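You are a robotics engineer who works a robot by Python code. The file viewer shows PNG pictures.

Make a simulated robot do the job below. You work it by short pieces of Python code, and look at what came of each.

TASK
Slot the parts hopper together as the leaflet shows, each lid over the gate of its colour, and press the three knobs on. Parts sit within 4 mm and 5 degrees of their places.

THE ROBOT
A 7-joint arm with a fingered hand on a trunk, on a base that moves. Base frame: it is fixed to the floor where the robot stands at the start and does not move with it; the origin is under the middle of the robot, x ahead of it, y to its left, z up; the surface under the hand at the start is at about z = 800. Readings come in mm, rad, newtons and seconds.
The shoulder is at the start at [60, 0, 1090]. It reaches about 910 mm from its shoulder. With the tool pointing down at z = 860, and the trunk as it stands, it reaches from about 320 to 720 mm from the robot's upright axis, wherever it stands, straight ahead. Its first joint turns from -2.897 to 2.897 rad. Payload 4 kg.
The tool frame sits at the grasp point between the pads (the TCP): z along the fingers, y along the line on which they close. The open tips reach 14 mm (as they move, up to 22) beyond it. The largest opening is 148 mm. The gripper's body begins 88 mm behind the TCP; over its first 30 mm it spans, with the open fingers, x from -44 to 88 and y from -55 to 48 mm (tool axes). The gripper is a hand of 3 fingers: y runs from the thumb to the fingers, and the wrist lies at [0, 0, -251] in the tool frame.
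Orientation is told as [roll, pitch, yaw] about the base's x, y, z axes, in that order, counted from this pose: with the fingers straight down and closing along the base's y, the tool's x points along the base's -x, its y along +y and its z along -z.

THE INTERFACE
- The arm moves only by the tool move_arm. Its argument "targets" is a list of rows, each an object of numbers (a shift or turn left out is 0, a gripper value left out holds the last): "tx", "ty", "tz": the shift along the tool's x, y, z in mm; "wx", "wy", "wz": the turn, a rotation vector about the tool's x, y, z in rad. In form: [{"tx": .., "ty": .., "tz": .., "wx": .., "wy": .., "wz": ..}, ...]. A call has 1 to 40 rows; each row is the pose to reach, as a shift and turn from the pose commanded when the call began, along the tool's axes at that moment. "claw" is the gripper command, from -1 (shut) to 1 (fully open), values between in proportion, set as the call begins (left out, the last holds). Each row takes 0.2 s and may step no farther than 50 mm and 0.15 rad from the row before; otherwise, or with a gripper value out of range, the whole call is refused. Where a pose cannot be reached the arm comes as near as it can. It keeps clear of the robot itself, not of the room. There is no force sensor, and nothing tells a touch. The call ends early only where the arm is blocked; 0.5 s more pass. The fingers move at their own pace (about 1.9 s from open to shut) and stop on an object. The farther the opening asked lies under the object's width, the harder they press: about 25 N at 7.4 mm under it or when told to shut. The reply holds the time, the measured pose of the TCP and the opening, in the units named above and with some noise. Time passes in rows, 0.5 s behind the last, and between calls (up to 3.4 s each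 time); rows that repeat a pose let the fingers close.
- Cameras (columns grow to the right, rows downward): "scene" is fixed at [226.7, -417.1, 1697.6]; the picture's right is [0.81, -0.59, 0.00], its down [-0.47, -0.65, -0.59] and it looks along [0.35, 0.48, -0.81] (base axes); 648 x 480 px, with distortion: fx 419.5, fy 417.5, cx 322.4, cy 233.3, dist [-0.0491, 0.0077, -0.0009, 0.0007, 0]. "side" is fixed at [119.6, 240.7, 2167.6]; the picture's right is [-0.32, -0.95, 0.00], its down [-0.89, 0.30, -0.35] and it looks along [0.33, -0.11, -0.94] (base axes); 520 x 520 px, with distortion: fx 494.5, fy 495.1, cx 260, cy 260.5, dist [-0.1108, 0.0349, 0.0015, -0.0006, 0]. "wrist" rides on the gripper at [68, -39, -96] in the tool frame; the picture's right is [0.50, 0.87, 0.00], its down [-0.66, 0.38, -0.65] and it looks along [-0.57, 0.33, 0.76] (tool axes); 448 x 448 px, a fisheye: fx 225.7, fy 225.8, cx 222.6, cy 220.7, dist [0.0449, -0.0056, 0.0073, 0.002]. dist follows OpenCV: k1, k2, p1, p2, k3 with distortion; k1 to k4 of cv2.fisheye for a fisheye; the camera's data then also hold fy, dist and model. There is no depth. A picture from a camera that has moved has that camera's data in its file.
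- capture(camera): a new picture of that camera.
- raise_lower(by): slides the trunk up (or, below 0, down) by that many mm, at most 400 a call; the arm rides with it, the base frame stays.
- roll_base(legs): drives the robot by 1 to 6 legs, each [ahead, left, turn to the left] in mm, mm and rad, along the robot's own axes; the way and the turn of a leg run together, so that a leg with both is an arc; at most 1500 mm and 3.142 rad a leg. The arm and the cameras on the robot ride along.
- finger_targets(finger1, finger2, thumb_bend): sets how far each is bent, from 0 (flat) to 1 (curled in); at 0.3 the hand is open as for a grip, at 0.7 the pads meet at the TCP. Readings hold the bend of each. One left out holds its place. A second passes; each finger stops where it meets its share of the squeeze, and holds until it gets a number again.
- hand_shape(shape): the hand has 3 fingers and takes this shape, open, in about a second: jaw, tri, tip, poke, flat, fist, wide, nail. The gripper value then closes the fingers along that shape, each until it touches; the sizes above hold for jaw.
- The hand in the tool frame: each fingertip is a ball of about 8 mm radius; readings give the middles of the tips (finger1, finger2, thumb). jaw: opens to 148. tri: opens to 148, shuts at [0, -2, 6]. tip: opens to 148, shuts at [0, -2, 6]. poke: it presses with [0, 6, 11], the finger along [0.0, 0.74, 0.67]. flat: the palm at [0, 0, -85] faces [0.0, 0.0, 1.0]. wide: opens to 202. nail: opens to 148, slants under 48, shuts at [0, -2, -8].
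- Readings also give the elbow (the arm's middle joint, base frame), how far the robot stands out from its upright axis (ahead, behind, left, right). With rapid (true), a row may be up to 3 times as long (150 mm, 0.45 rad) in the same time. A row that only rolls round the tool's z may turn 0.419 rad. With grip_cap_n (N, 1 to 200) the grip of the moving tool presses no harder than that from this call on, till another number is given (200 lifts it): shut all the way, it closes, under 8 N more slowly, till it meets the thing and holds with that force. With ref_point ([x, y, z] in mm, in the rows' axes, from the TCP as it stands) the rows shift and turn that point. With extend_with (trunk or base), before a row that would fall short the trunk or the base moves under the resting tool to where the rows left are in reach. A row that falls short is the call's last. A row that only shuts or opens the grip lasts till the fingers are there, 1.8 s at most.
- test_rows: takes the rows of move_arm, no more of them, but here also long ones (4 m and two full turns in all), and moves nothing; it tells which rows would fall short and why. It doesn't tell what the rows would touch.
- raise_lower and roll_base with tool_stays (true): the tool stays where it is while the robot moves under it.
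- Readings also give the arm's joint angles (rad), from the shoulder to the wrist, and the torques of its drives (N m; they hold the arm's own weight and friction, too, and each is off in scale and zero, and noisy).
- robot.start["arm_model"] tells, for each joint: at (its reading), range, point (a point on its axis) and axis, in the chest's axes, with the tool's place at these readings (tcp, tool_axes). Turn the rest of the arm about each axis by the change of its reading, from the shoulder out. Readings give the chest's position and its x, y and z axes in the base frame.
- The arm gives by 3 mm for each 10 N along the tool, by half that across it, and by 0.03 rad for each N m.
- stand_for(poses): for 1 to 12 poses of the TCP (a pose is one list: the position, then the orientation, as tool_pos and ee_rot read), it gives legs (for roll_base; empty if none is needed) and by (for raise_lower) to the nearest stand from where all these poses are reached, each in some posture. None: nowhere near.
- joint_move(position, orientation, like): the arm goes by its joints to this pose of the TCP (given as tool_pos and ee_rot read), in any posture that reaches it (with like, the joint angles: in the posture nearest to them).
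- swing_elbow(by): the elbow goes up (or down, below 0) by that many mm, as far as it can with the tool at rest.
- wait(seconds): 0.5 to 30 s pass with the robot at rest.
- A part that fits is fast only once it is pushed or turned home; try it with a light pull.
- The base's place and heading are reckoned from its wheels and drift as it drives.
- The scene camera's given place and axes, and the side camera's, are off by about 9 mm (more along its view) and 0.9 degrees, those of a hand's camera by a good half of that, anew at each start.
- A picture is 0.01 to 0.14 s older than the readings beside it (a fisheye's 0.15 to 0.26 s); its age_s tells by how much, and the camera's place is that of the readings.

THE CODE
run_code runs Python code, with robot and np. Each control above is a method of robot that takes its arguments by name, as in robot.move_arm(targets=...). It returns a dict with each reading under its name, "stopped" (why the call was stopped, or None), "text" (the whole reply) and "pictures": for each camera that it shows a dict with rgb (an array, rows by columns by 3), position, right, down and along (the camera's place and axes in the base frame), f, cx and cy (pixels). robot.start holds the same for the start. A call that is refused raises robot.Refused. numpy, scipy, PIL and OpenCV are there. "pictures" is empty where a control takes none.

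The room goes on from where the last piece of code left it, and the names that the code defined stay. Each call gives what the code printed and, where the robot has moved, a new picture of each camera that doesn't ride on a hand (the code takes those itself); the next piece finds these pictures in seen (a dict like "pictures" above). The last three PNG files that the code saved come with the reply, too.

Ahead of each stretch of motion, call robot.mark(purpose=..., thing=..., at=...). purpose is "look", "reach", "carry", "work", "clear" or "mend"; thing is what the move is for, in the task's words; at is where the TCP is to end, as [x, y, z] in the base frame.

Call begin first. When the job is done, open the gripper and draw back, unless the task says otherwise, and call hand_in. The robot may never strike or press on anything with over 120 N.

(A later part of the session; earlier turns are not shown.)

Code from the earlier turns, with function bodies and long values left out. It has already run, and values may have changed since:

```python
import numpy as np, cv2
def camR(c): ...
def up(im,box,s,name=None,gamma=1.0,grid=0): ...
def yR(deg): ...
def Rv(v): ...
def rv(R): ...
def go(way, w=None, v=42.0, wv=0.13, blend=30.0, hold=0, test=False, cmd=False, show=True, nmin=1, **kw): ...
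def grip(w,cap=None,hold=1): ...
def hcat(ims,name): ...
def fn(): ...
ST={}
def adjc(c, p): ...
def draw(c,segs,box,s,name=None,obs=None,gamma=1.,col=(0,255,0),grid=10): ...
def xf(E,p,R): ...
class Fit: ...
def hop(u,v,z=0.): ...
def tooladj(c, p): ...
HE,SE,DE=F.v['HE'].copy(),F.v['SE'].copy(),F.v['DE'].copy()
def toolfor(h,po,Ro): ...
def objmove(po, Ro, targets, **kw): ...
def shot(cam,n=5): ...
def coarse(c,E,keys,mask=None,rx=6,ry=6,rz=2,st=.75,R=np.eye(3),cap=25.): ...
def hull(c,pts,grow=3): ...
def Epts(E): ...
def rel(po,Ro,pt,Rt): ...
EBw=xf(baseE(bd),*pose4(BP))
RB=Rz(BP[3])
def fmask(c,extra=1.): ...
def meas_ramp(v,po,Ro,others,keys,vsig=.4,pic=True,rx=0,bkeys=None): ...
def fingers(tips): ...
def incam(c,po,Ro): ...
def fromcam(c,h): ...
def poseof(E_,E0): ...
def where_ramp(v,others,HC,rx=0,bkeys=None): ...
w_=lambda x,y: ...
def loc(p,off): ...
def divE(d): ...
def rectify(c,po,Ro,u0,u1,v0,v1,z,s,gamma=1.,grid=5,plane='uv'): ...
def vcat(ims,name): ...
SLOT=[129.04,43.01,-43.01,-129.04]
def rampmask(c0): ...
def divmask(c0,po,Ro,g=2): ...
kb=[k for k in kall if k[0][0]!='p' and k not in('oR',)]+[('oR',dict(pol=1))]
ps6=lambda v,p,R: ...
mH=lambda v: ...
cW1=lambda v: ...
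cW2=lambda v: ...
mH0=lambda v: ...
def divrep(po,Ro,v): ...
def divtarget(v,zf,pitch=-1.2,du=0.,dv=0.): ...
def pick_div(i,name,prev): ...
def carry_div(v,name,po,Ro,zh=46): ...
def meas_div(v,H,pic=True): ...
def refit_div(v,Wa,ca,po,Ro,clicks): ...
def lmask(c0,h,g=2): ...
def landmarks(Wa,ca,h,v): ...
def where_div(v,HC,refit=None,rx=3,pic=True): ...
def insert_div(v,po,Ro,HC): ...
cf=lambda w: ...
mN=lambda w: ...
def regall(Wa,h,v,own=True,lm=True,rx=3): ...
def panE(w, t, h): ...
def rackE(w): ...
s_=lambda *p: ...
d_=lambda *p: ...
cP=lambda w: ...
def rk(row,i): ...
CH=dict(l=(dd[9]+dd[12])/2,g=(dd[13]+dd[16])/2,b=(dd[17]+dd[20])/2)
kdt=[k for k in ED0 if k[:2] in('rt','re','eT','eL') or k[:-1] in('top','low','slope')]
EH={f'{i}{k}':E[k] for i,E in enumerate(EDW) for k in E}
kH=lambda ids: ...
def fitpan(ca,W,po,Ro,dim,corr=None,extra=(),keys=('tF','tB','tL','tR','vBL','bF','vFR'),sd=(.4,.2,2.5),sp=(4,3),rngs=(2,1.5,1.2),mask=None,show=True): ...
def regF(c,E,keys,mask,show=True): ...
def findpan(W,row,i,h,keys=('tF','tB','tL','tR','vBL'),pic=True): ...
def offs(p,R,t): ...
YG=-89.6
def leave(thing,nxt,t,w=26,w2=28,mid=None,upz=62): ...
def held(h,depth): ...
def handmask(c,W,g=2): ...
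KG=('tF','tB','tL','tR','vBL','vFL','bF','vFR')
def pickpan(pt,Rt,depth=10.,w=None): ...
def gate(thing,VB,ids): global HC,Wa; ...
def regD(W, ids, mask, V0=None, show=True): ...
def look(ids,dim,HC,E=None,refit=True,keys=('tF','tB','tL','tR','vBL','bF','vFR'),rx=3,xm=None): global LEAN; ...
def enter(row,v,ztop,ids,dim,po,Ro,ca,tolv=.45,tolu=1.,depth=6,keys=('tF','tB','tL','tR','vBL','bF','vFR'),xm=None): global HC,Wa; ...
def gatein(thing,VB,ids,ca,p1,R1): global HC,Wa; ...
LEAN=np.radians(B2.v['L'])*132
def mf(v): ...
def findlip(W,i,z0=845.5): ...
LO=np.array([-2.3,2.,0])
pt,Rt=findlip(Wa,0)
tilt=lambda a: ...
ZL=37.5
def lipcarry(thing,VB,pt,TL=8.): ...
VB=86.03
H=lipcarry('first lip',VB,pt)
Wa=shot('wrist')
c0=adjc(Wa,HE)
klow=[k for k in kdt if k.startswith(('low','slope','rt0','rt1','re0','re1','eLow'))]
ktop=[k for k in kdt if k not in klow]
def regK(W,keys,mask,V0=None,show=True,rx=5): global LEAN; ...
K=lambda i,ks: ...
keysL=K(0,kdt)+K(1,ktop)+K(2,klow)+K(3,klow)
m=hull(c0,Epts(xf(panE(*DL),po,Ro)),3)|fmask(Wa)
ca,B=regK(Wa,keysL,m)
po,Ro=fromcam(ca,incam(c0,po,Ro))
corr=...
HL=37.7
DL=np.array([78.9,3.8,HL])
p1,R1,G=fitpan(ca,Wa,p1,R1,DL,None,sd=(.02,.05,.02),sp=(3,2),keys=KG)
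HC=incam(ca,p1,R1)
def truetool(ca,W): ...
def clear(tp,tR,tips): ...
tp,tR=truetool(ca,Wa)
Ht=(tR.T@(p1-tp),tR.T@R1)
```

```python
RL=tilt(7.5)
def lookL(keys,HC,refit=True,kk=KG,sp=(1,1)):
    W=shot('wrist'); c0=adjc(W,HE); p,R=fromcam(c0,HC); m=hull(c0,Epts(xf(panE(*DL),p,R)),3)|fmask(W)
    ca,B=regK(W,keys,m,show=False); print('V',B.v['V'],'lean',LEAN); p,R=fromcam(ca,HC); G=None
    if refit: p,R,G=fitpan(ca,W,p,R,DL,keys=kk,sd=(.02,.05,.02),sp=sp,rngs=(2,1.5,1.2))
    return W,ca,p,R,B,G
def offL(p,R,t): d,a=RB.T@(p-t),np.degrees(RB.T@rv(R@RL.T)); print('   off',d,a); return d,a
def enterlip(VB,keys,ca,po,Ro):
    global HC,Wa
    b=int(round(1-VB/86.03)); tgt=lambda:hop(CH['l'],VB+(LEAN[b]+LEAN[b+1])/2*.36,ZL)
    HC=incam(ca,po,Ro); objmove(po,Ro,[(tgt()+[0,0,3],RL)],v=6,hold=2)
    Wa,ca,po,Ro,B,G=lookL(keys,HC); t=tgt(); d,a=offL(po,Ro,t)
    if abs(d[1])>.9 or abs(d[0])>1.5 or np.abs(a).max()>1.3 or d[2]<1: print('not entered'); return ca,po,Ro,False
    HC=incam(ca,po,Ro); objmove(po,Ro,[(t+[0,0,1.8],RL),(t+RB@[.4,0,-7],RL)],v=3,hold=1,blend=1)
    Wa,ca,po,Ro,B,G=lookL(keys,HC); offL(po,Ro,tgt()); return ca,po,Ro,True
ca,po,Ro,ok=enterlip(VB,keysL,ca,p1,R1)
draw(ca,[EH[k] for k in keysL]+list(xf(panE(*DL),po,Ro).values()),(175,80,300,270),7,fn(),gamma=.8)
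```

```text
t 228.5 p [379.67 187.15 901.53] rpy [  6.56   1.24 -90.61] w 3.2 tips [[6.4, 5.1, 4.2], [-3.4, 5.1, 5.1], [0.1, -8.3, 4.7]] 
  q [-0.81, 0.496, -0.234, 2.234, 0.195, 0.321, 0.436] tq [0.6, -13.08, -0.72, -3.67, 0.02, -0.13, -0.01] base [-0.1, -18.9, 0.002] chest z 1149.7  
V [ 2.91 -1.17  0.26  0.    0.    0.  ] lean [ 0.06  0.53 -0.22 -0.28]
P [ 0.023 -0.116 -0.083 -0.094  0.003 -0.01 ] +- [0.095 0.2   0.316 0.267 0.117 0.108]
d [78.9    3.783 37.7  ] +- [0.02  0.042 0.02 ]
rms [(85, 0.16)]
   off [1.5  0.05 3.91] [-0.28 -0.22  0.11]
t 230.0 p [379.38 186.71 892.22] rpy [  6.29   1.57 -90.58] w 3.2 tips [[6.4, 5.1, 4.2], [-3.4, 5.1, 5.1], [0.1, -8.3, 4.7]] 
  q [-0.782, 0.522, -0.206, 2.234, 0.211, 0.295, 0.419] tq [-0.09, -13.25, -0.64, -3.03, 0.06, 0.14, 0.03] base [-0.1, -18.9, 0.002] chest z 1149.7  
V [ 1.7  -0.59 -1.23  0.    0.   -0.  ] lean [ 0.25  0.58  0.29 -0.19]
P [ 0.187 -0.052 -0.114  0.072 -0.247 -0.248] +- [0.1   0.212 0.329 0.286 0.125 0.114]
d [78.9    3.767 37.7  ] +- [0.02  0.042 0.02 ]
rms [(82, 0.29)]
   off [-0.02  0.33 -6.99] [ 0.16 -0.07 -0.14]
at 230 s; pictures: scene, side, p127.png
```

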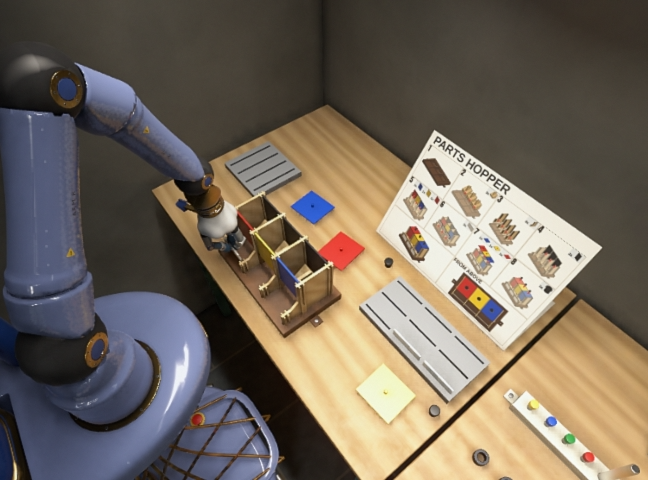

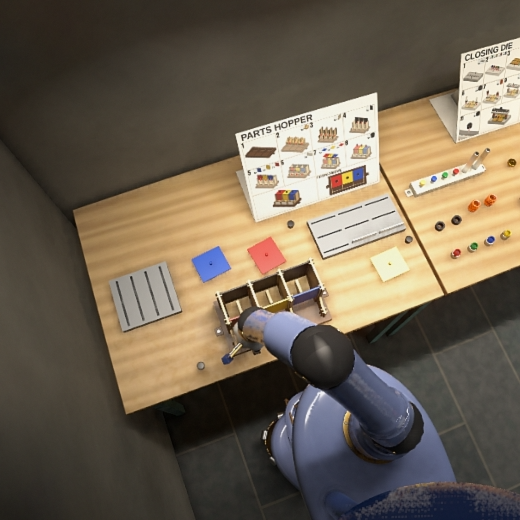

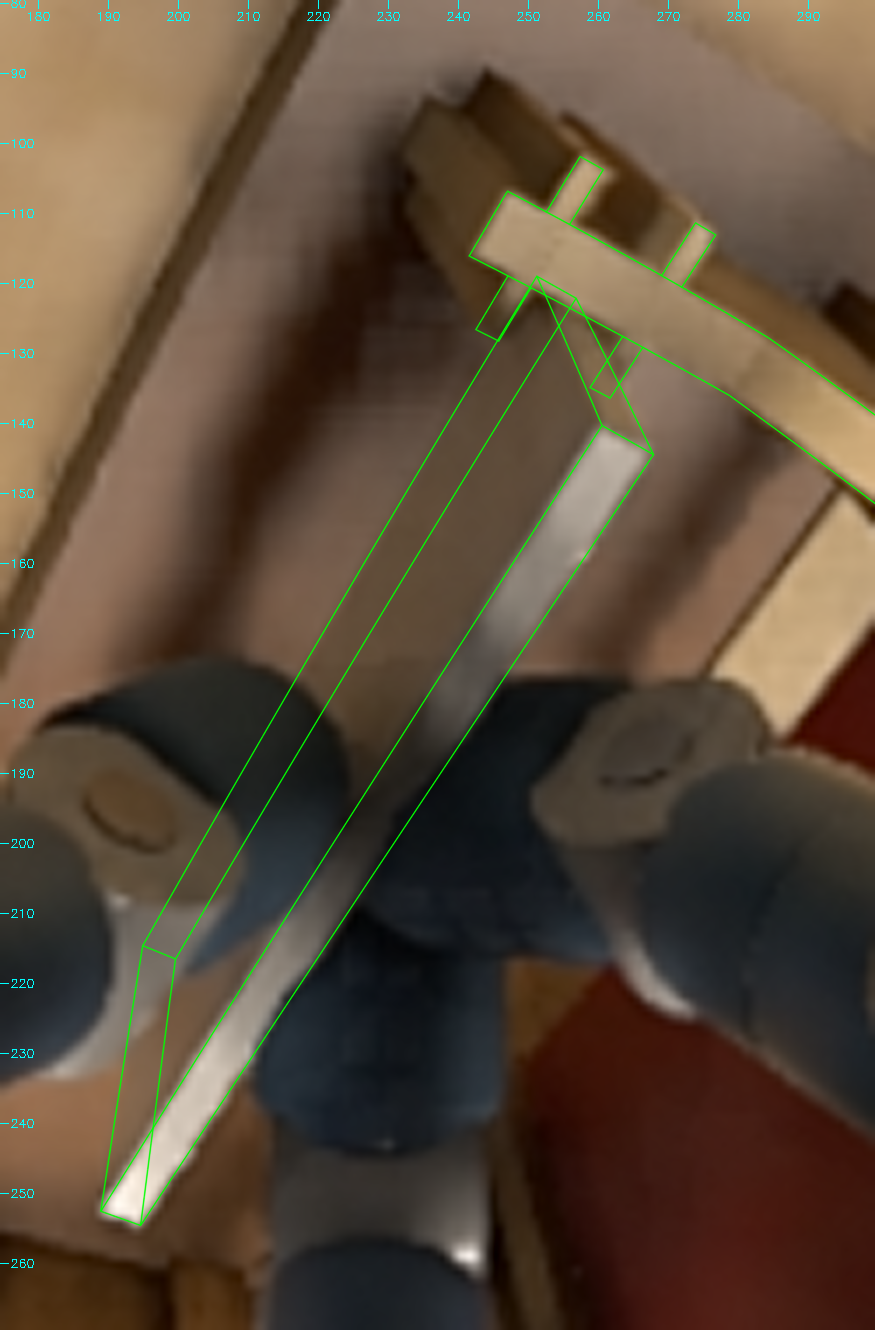

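```python
def seatlip(thing,VB,keys,ca,po,Ro):
    global HC,Wa
    robot.mark(purpose='work',thing=thing,at=[float(x) for x in hop(CH['l'],VB,33)])
    HC=incam(ca,po,Ro); vv=(RB.T@(po-hop(0,0)))[1]*.5+VB*.5
    objmove(po,Ro,[(hop(CH['l']+.9,vv,22),RL),(hop(CH['l']+2.5,vv,-2.8),tilt(6.8))],v=6,hold=1,blend=5)
    Wa,ca,p,R,B,G=lookL(keys,HC,refit=False)
    top=p+R@[0,0,HL]; print('rigid top',RB.T@(top-hop(0,0)),clear(*truetool(ca,Wa),Wa['tips']))
    Ru=tilt(2); p,R,G=fitpan(ca,Wa,top-Ru@[0,0,HL],Ru,DL,keys=('tF','tB','tL','tR'),sd=(.02,.05,.02),sp=(1.5,1),rngs=(2.5,1.5,1.2))
    print('top',RB.T@(p+R@[0,0,HL]-hop(CH['l'],VB)),np.degrees(RB.T@rv(R@RB.T)))
    draw(ca,[EH[k] for k in keys]+list(xf(panE(*DL),p,R).values()),(160,80,400,290),6,fn(),gamma=.8); return ca,p,R
ca,po,Ro=seatlip('first lip',VB,keysL,ca,po,Ro)
```

```text
t 231.9 p [382.12 188.13 859.48] rpy [  5.58   1.51 -90.59] w 3.3 tips [[6.4, 5.1, 4.2], [-3.5, 6.1, 5.1], [-0.5, -7.7, 4.5]] 
  q [-0.728, 0.616, -0.154, 2.208, 0.234, 0.232, 0.391] tq [-0.63, -11.1, 0.78, -0.28, 0.11, 0.7, -0.02] base [-0.1, -18.9, 0.002] chest z 1149.8  
V [ 2.3  -2.06 -0.37  0.   -0.01  0.  ] lean [-0.28 -0.    0.09  0.27]
rigid top [-61.58  86.28  36.01] ([(2.9, 0, 1.0), (5.8, 0, 1.0), (24.7, 2, 1.0)], array([-20.4,  81.9, 123.4]))
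P [ 1.18  -0.443  0.276  0.006  0.349  0.028] +- [0.661 0.683 0.696 0.637 0.884 0.299]
d [78.9  3.8 37.7] +- [0.02  0.045 0.02 ]
rms [(37, 0.15)]
top [-0.24 -0.2  36.33] [ 0.01 -1.65  0.03]
at 232 s; pictures: scene, side, p128.png
```

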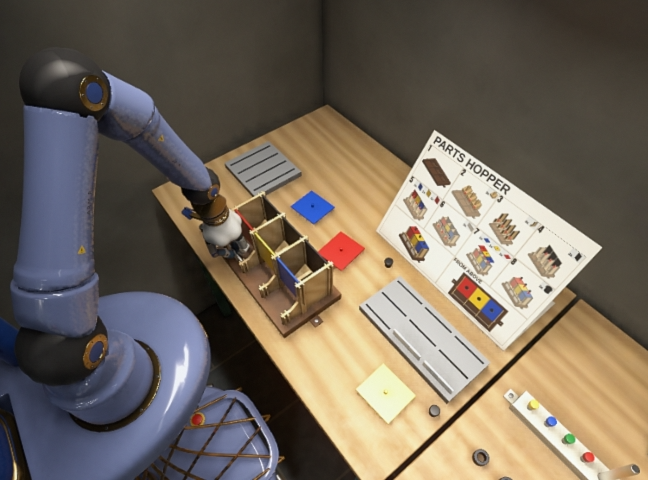

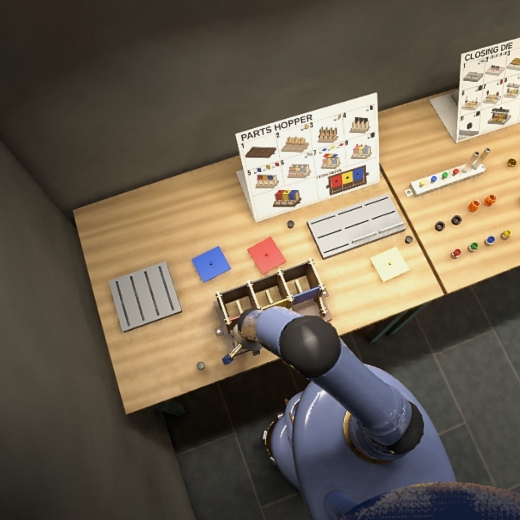

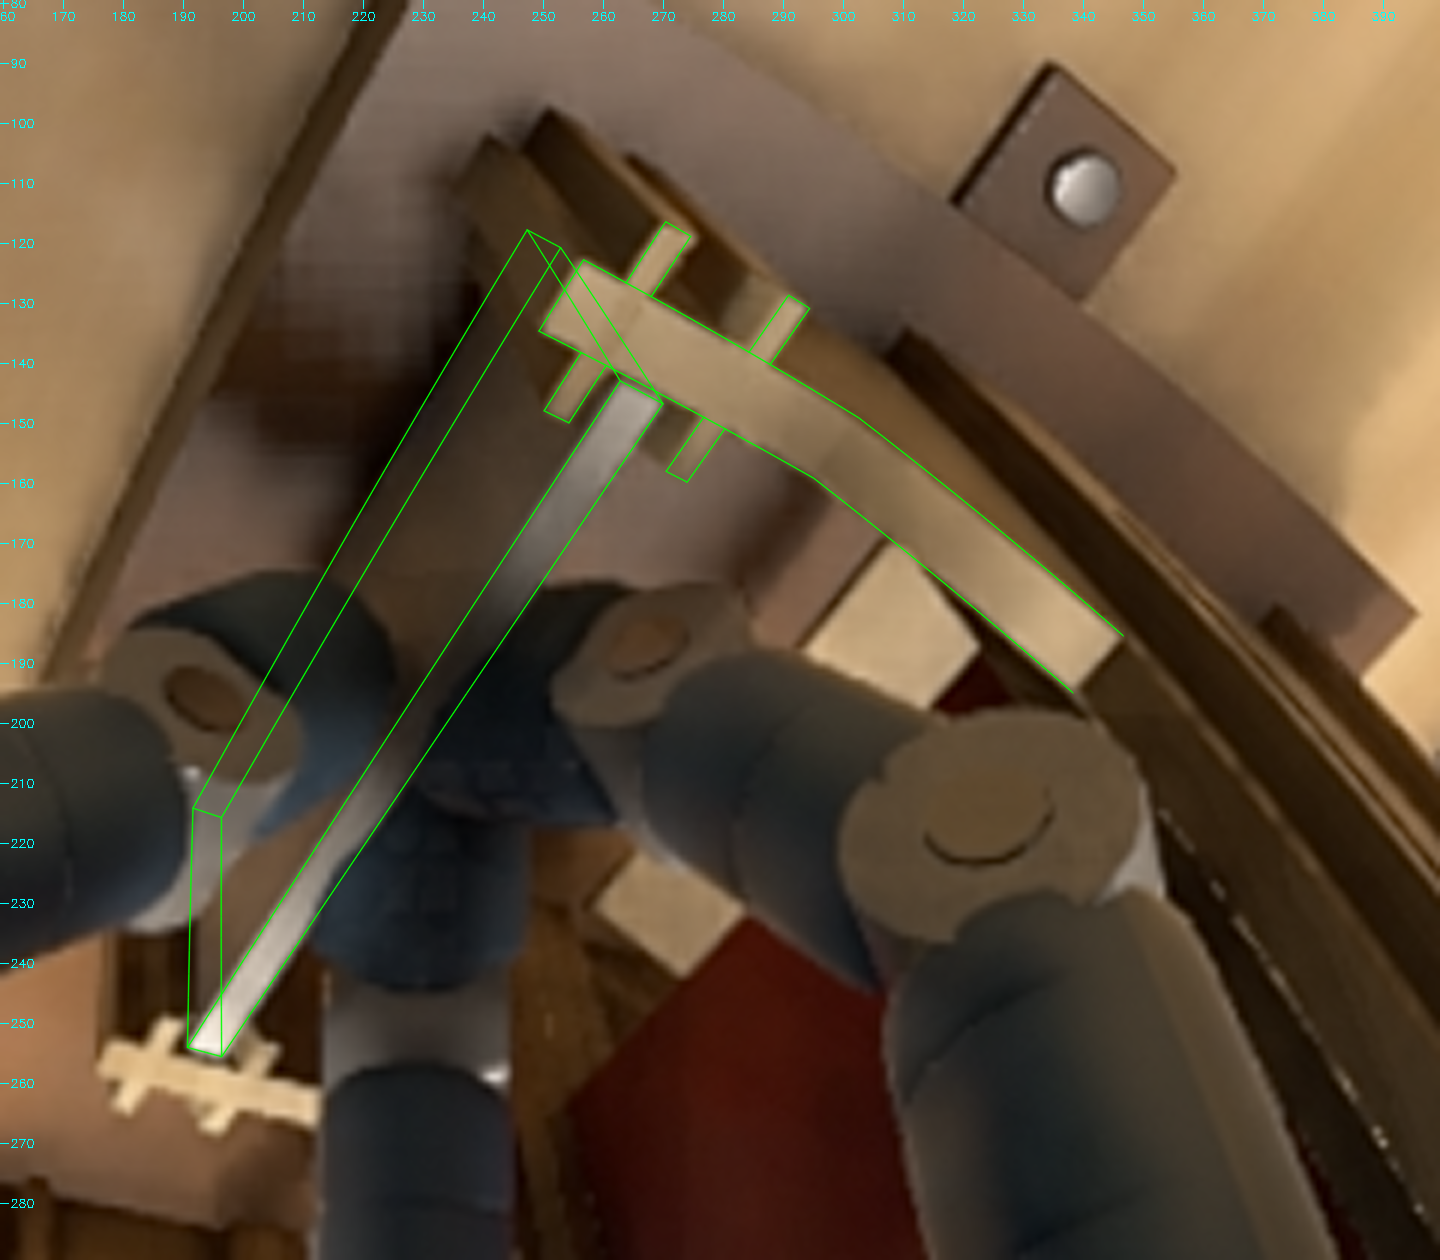

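```python
HL=36.3; DL[2]=HL
def leavelip(thing,nxt,at,way,w=None):
    robot.mark(purpose='clear',thing=thing,at=[float(x) for x in ST['p']+[-10,0,60]])
    grip(14); p=ST['p'].copy(); R=ST['R'].copy(); R2=RB@Rv([0,-np.radians(2.5),0])@RB.T@R
    robot.mark(purpose='reach',thing=nxt,at=[float(x) for x in at])
    go([(p+[-1,0,22],R2),(p+[-12,0,70],R2),(p+[-6,-15,140],R2)]+way,v=40,blend=22,hold=2,w=w)
t=rk('l',1)+LO+RB@[2.7,0,0]; t[2]=846
leavelip('first lip','second lip',t-[0,0,4],[(np.r_[t[:2]+[-45,110],990],yR(YG)),(t+[0,0,26],yR(YG))])
Wa=shot('wrist'); pt,Rt=findlip(Wa,1); print(pt)
```

```text
t 233.4 p [382.9  188.1  857.09] rpy [  5.55   1.49 -90.57] w 14.6 tips [[11.4, 8.3, 4.3], [-8.6, 8.8, 3.8], [-0.2, -13.2, 5.1]] 
  q [-0.726, 0.621, -0.152, 2.208, 0.234, 0.229, 0.391] tq [0.24, -13.98, -0.94, -2.83, 0.01, 0.15, -0.03] base [-0.1, -18.9, 0.002] chest z 1149.7  
t 237.8 p [ 564.96 -228.    871.19] rpy [ -0.19   0.07 -89.61] w 12.7 tips [[13.1, 7.8, 5.6], [-13.2, 7.7, 5.6], [0.0, -15.0, 5.6]] 
  q [0.159, 0.963, -0.363, 1.414, 0.401, 0.841, -0.66] tq [-0.21, -20.16, -2.69, -4.83, -0.01, -0.02, 0.02] base [-0.1, -18.9, 0.002] chest z 1149.8  
P [-0.837 -1.934  0.279 -0.025  0.073 -0.176] +- [0.143 0.229 0.492 0.196 0.496 0.122]
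rms [(58, 0.15)]
[ 562.45 -229.78  845.78]
at 238 s; pictures: scene, side, p129.png
```

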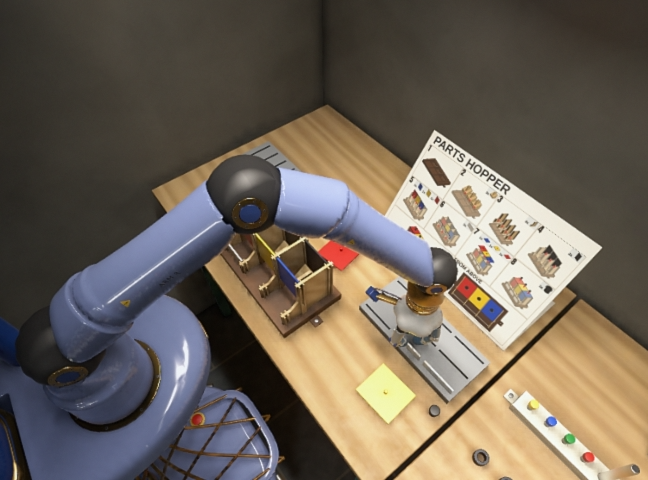

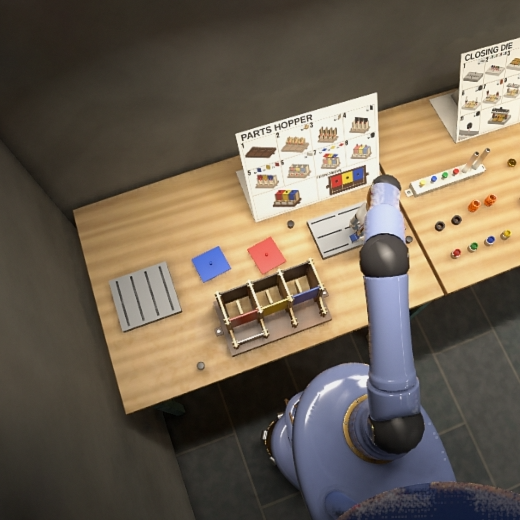

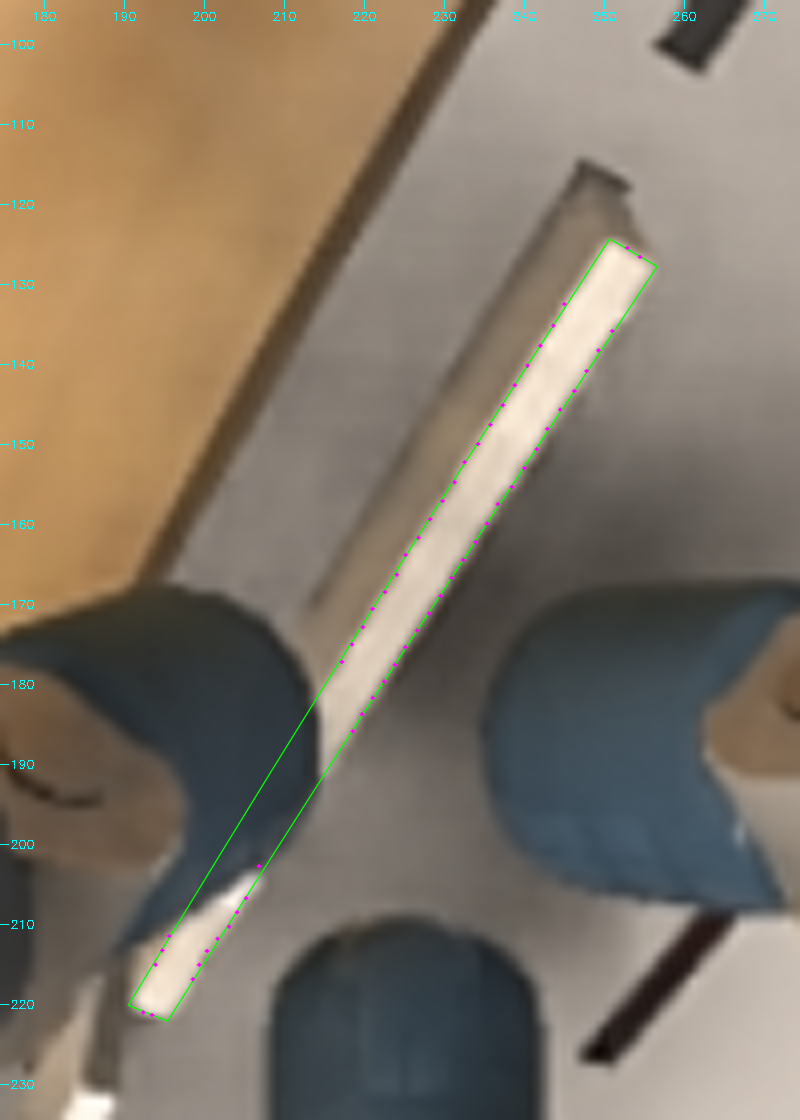

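```python
HLt=(Ht[0]-Ht[1]@[0,0,0]+[0,0,-1.4],Ht[1])
def lipcarry(thing,VB,pt,keys):
    global Wa,HC
    g,Rg=pickpan(pt,RB,pt[2]-842.,w=27); H=HLt
    pT,RT=toolfor(H,hop(CH['l']-2.,VB+1.5,ZL+11),RL)
    robot.mark(purpose='carry',thing=thing,at=[float(x) for x in pT])
    a=np.r_[pT[:2]+[8,-22],1008]; dv=(a-g)[:2]; dv/=np.linalg.norm(dv)
    go([(g+[0,0,105],Rg),(np.r_[g[:2]+dv*70,1008],Rg),(a,RT),(pT+[-5,0,40],RT),(pT,RT)],v=38,blend=32,hold=2)
    W=shot('wrist'); c0=adjc(W,HE); HC=incam(c0,W['tp']+W['tR']@H[0],W['tR']@H[1])
    Wa,ca,po,Ro,B,G=lookL(keys,HC,sp=(2,1.5)); offL(po,Ro,hop(CH['l'],VB,ZL)); print(clear(*truetool(ca,Wa),Wa['tips']))
    draw(ca,[EH[k] for k in keys]+list(xf(panE(*DL),po,Ro).values()),(140,0,448,330),4.5 if False else 4,fn(),gamma=.8)
    G.pic([0],(175,100,290,270),8,fn(),gamma=.8)
    return ca,po,Ro
VB=0.; keysM=K(0,klow)+K(1,kdt)+K(2,ktop)+K(3,klow)
ca,p1,R1=lipcarry('second lip',VB,pt,keysM)
```

```text
t 239.1 p [ 565.85 -230.08  841.86] rpy [ -0.08   0.08 -89.59] w 26.2 tips [[18.7, 11.1, 6.6], [-18.1, 10.8, 6.1], [-0.2, -21.2, 6.2]] 
  q [0.176, 1.023, -0.344, 1.396, 0.414, 0.798, -0.667] tq [0.48, -20.26, -2.46, -4.95, 0.01, 0.04, 0.02] base [-0.1, -18.9, 0.002] chest z 1149.8  
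t 240.4 p [ 565.64 -230.    841.97] rpy [ -0.08   0.06 -89.59] w 2.4 tips [[5.7, 5.2, 4.6], [-6.6, 5.1, 6.1], [-0.7, -10.2, 5.9]] 
  q [0.176, 1.023, -0.344, 1.396, 0.412, 0.798, -0.667] tq [0.05, -20.66, -2.8, -5.02, 0.02, 0.0, 0.03] base [-0.1, -18.9, 0.002] chest z 1149.8  
t 244.6 p [383.88 101.44 906.15] rpy [  6.25   1.51 -91.14] w 2.1 tips [[5.2, 6.0, 4.2], [-5.2, 4.6, 5.7], [0.1, -8.0, 5.8]] 
  q [-0.574, 0.417, -0.222, 2.363, 0.272, 0.269, 0.136] tq [0.52, -12.12, -0.49, -3.17, 0.01, -0.13, -0.07] base [-0.1, -18.9, 0.002] chest z 1149.2  
V [ 1.19 -0.05  0.82  0.    0.   -0.  ] lean [ 3.17 -0.57  0.88 -0.34]
P [ 0.194 -0.06   0.173 -0.309  0.35  -2.284] +- [0.096 0.211 0.329 0.312 0.129 0.122]
d [78.9    3.759 36.3  ] +- [0.02  0.042 0.02 ]
rms [(83, 0.15)]
   off [ 1.41  1.66 10.75] [-0.02  0.48 -2.81]
([(4.9, 0, 1.0), (8.2, 0, 1.0), (38.0, 2, 1.0)], array([-22.4,  -3.4, 171.3]))
at 245 s; pictures: scene, side, p130.png, p131.png
```

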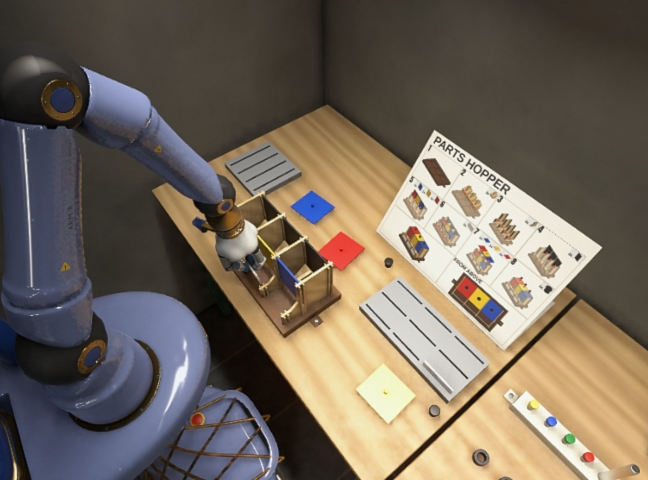

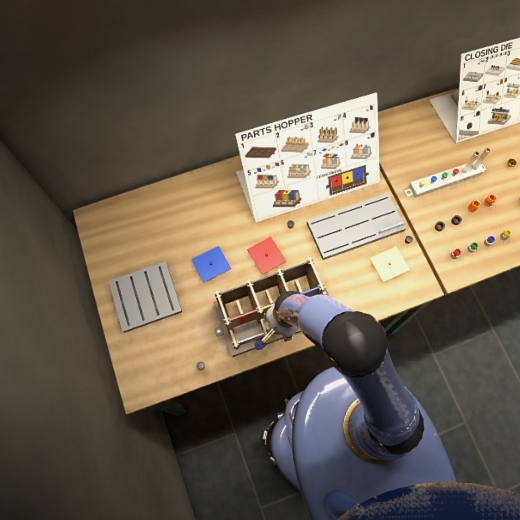

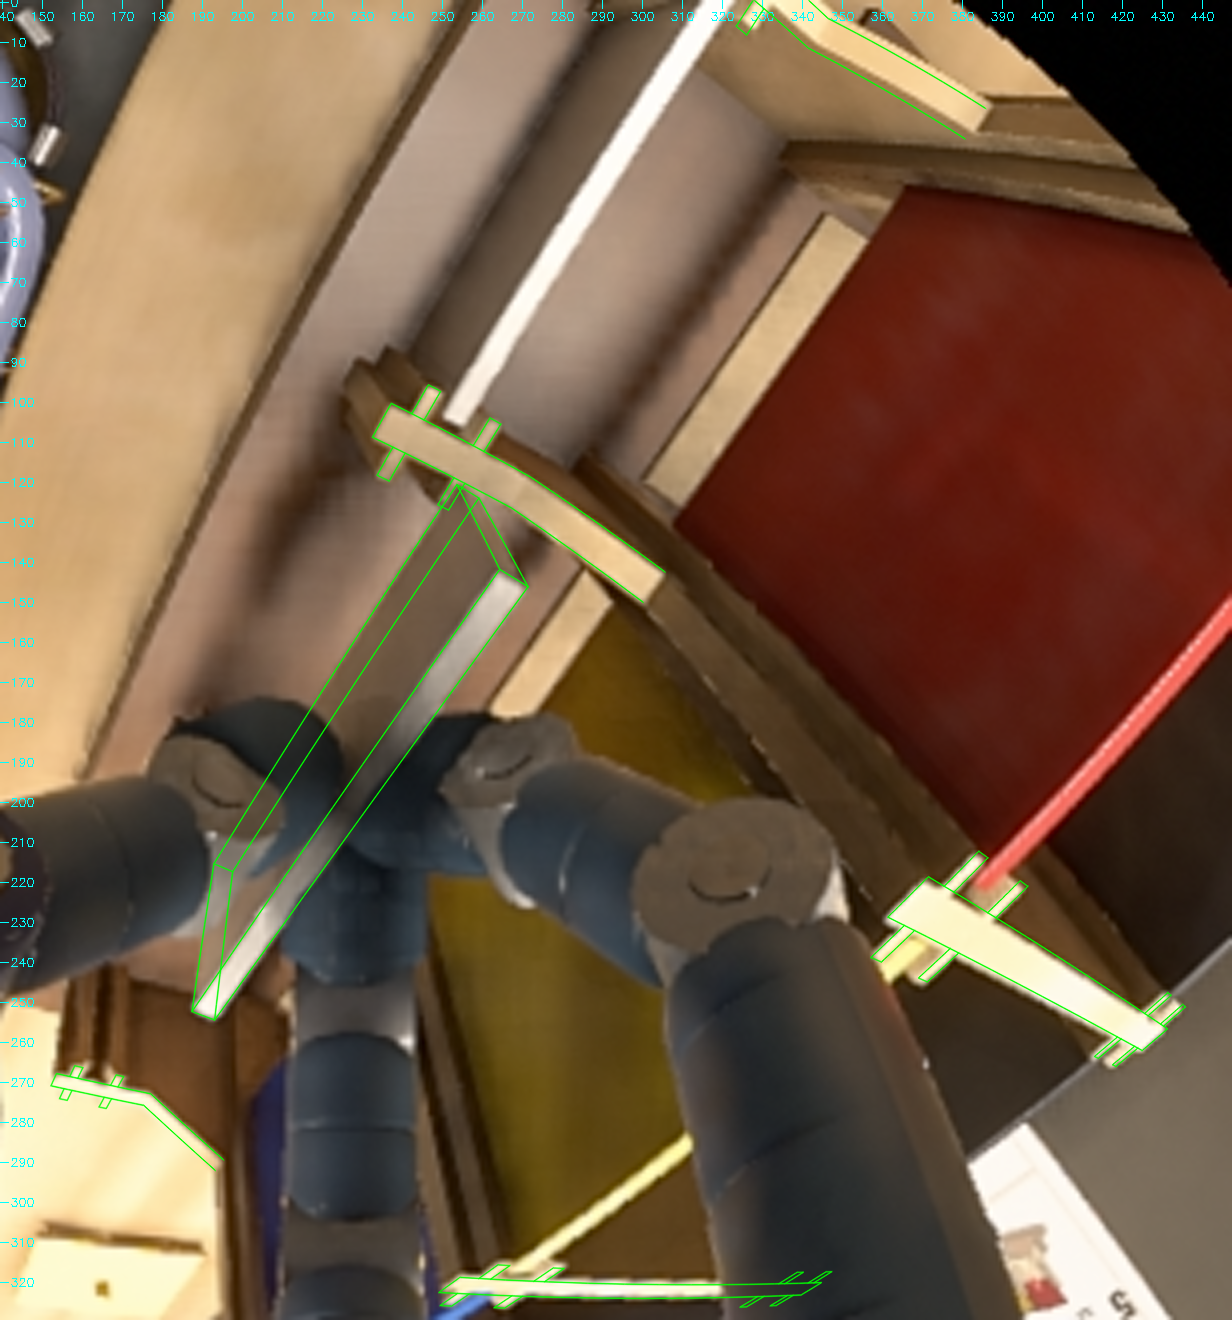

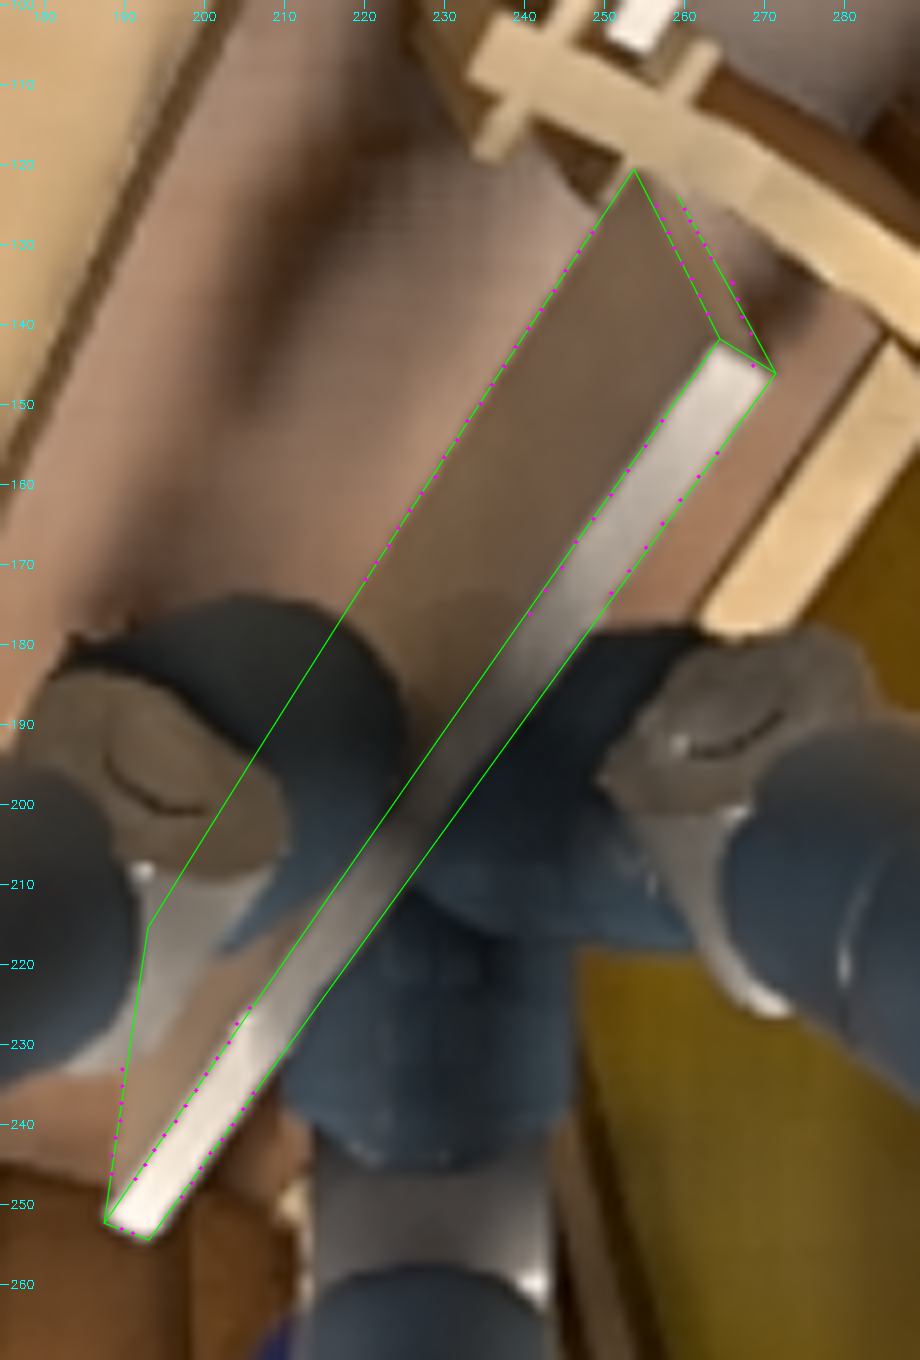

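```python
Sa=shot('scene',8); Da=shot('side',8); cs=adjc(Sa,SE); cd=adjc(Da,DE)
kt=[f'{i}{k}' for i in range(4) for k in ('topR','topL')]
hcat([draw(cs,[EH[k] for k in kt],(220,180,340,295),8),draw(cd,[EH[k] for k in kt]+[EH[f'{i}{k}'] for i in range(4) for k in('lowL','lowR')],(205,250,335,360),8)],fn())
up(ca['rgbf'],(290,0,448,80),10,fn(),gamma=.9)
```

```text
at 245 s; pictures: p132.png, p133.png
```

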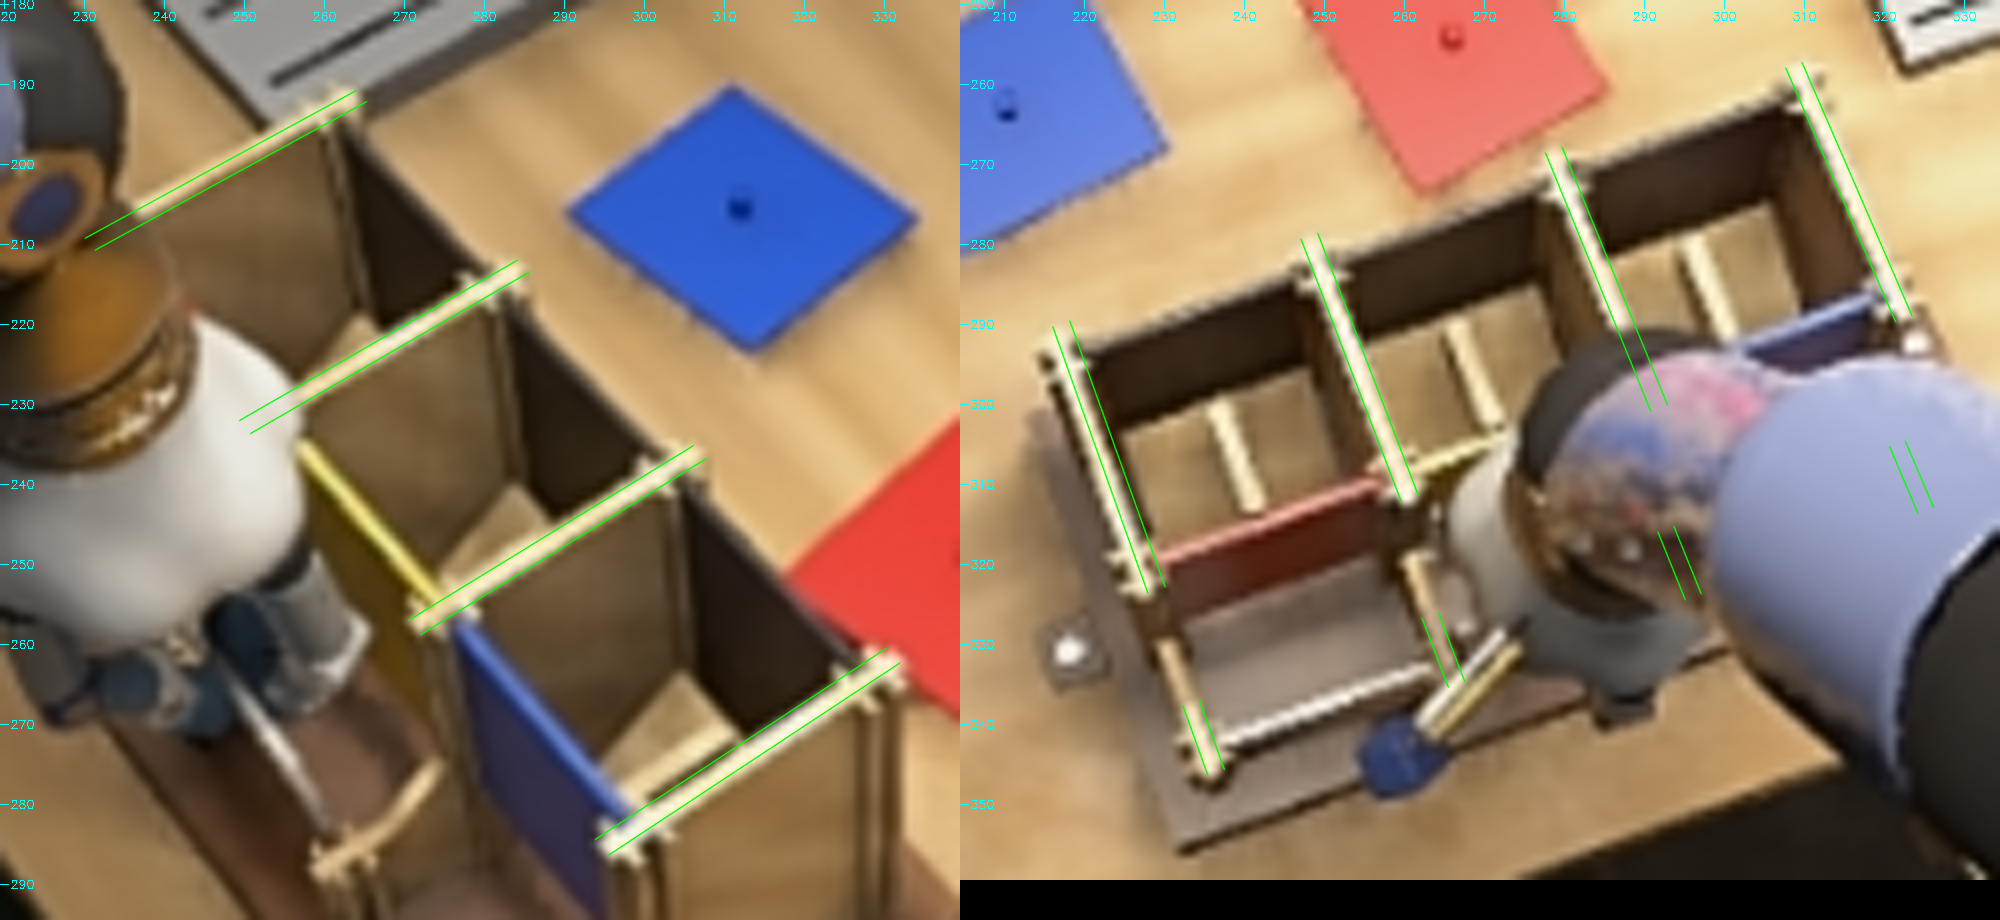

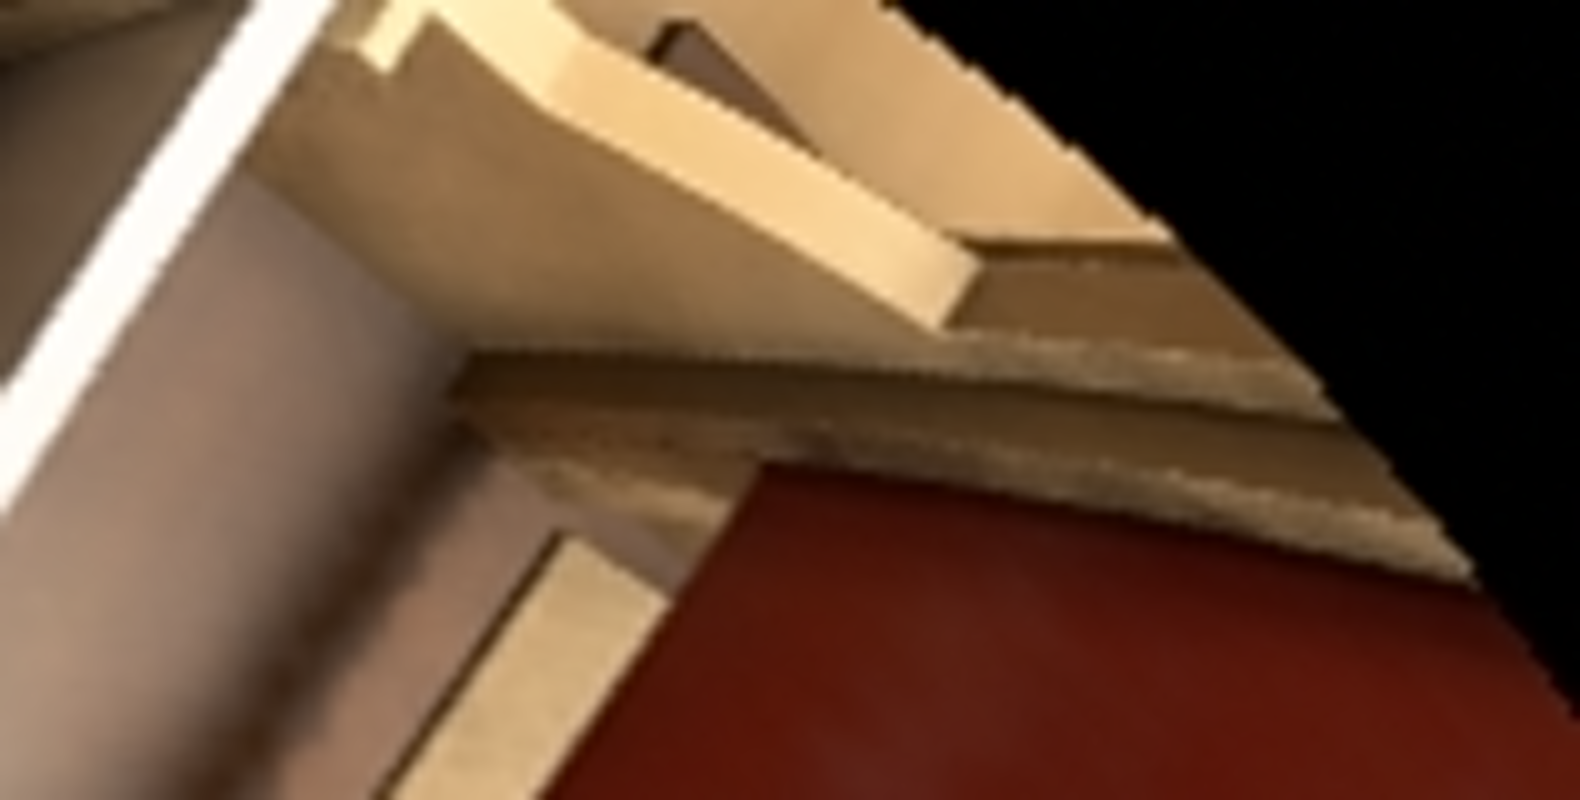

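```python
keysM=K(1,kdt)+K(2,ktop)+K(3,klow)
Wa,ca,p1,R1,B,G=lookL(keysM,incam(ca,p1,R1))
ca,po,Ro,ok=enterlip(VB,keysM,ca,p1,R1)
draw(ca,[EH[k] for k in keysM]+list(xf(panE(*DL),po,Ro).values()),(175,80,300,270),7,fn(),gamma=.8); print(clear(*truetool(ca,Wa),Wa['tips']))
```

```text
V [ 1.19  0.02  0.87  0.    0.   -0.  ] lean [ 0.   -0.48  0.94 -0.29]
P [ 0.001  0.083  0.049  0.19  -0.021  0.046] +- [0.099 0.192 0.309 0.284 0.125 0.116]
d [78.9    3.761 36.3  ] +- [0.02  0.042 0.02 ]
rms [(86, 0.16)]
t 245.5 p [381.17 101.85 899.72] rpy [  6.93   1.62 -88.24] w 2.1 tips [[5.2, 6.0, 4.2], [-5.2, 4.6, 5.7], [0.1, -8.0, 5.8]] 
  q [-0.527, 0.433, -0.176, 2.379, 0.272, 0.22, 0.079] tq [0.13, -12.15, -0.68, -3.32, 0.06, 0.01, 0.02] base [-0.1, -18.9, 0.002] chest z 1149.2  
V [ 2.77 -2.56 -0.72  0.    0.   -0.  ] lean [-0.   -0.63  0.76 -0.47]
P [-0.004  0.044  0.086  0.162  0.005  0.008] +- [0.098 0.175 0.297 0.262 0.122 0.112]
d [78.9   3.78 36.3 ] +- [0.02  0.041 0.02 ]
rms [(88, 0.15)]
   off [ 0.52 -0.12  2.94] [ 0.46 -0.19  0.07]
t 247.0 p [381.34 101.27 889.  ] rpy [  6.61   1.05 -88.29] w 2.1 tips [[5.2, 6.0, 4.2], [-5.2, 4.6, 5.7], [0.1, -8.0, 5.8]] 
  q [-0.524, 0.468, -0.166, 2.372, 0.278, 0.199, 0.08] tq [-0.08, -11.86, -0.72, -2.7, 0.02, -0.03, 0.03] base [-0.1, -18.9, 0.002] chest z 1149.2  
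V [ 2.35 -1.62  0.79  0.01  0.   -0.  ] lean [-0.    0.07  0.88 -0.49]
P [-0.089  0.418  0.182  0.798  0.072  0.239] +- [0.106 0.203 0.325 0.266 0.129 0.116]
d [78.9    3.761 36.301] +- [0.02  0.041 0.02 ]
rms [(83, 0.18)]
   off [-0.04  0.3  -6.12] [0.82 0.25 0.5 ]
([(7.8, 0, 1.0), (7.7, 0, 1.0), (29.0, 2, 1.0)], array([-24.1,  -2.8, 154.3]))
at 247 s; pictures: scene, side, p134.png
```

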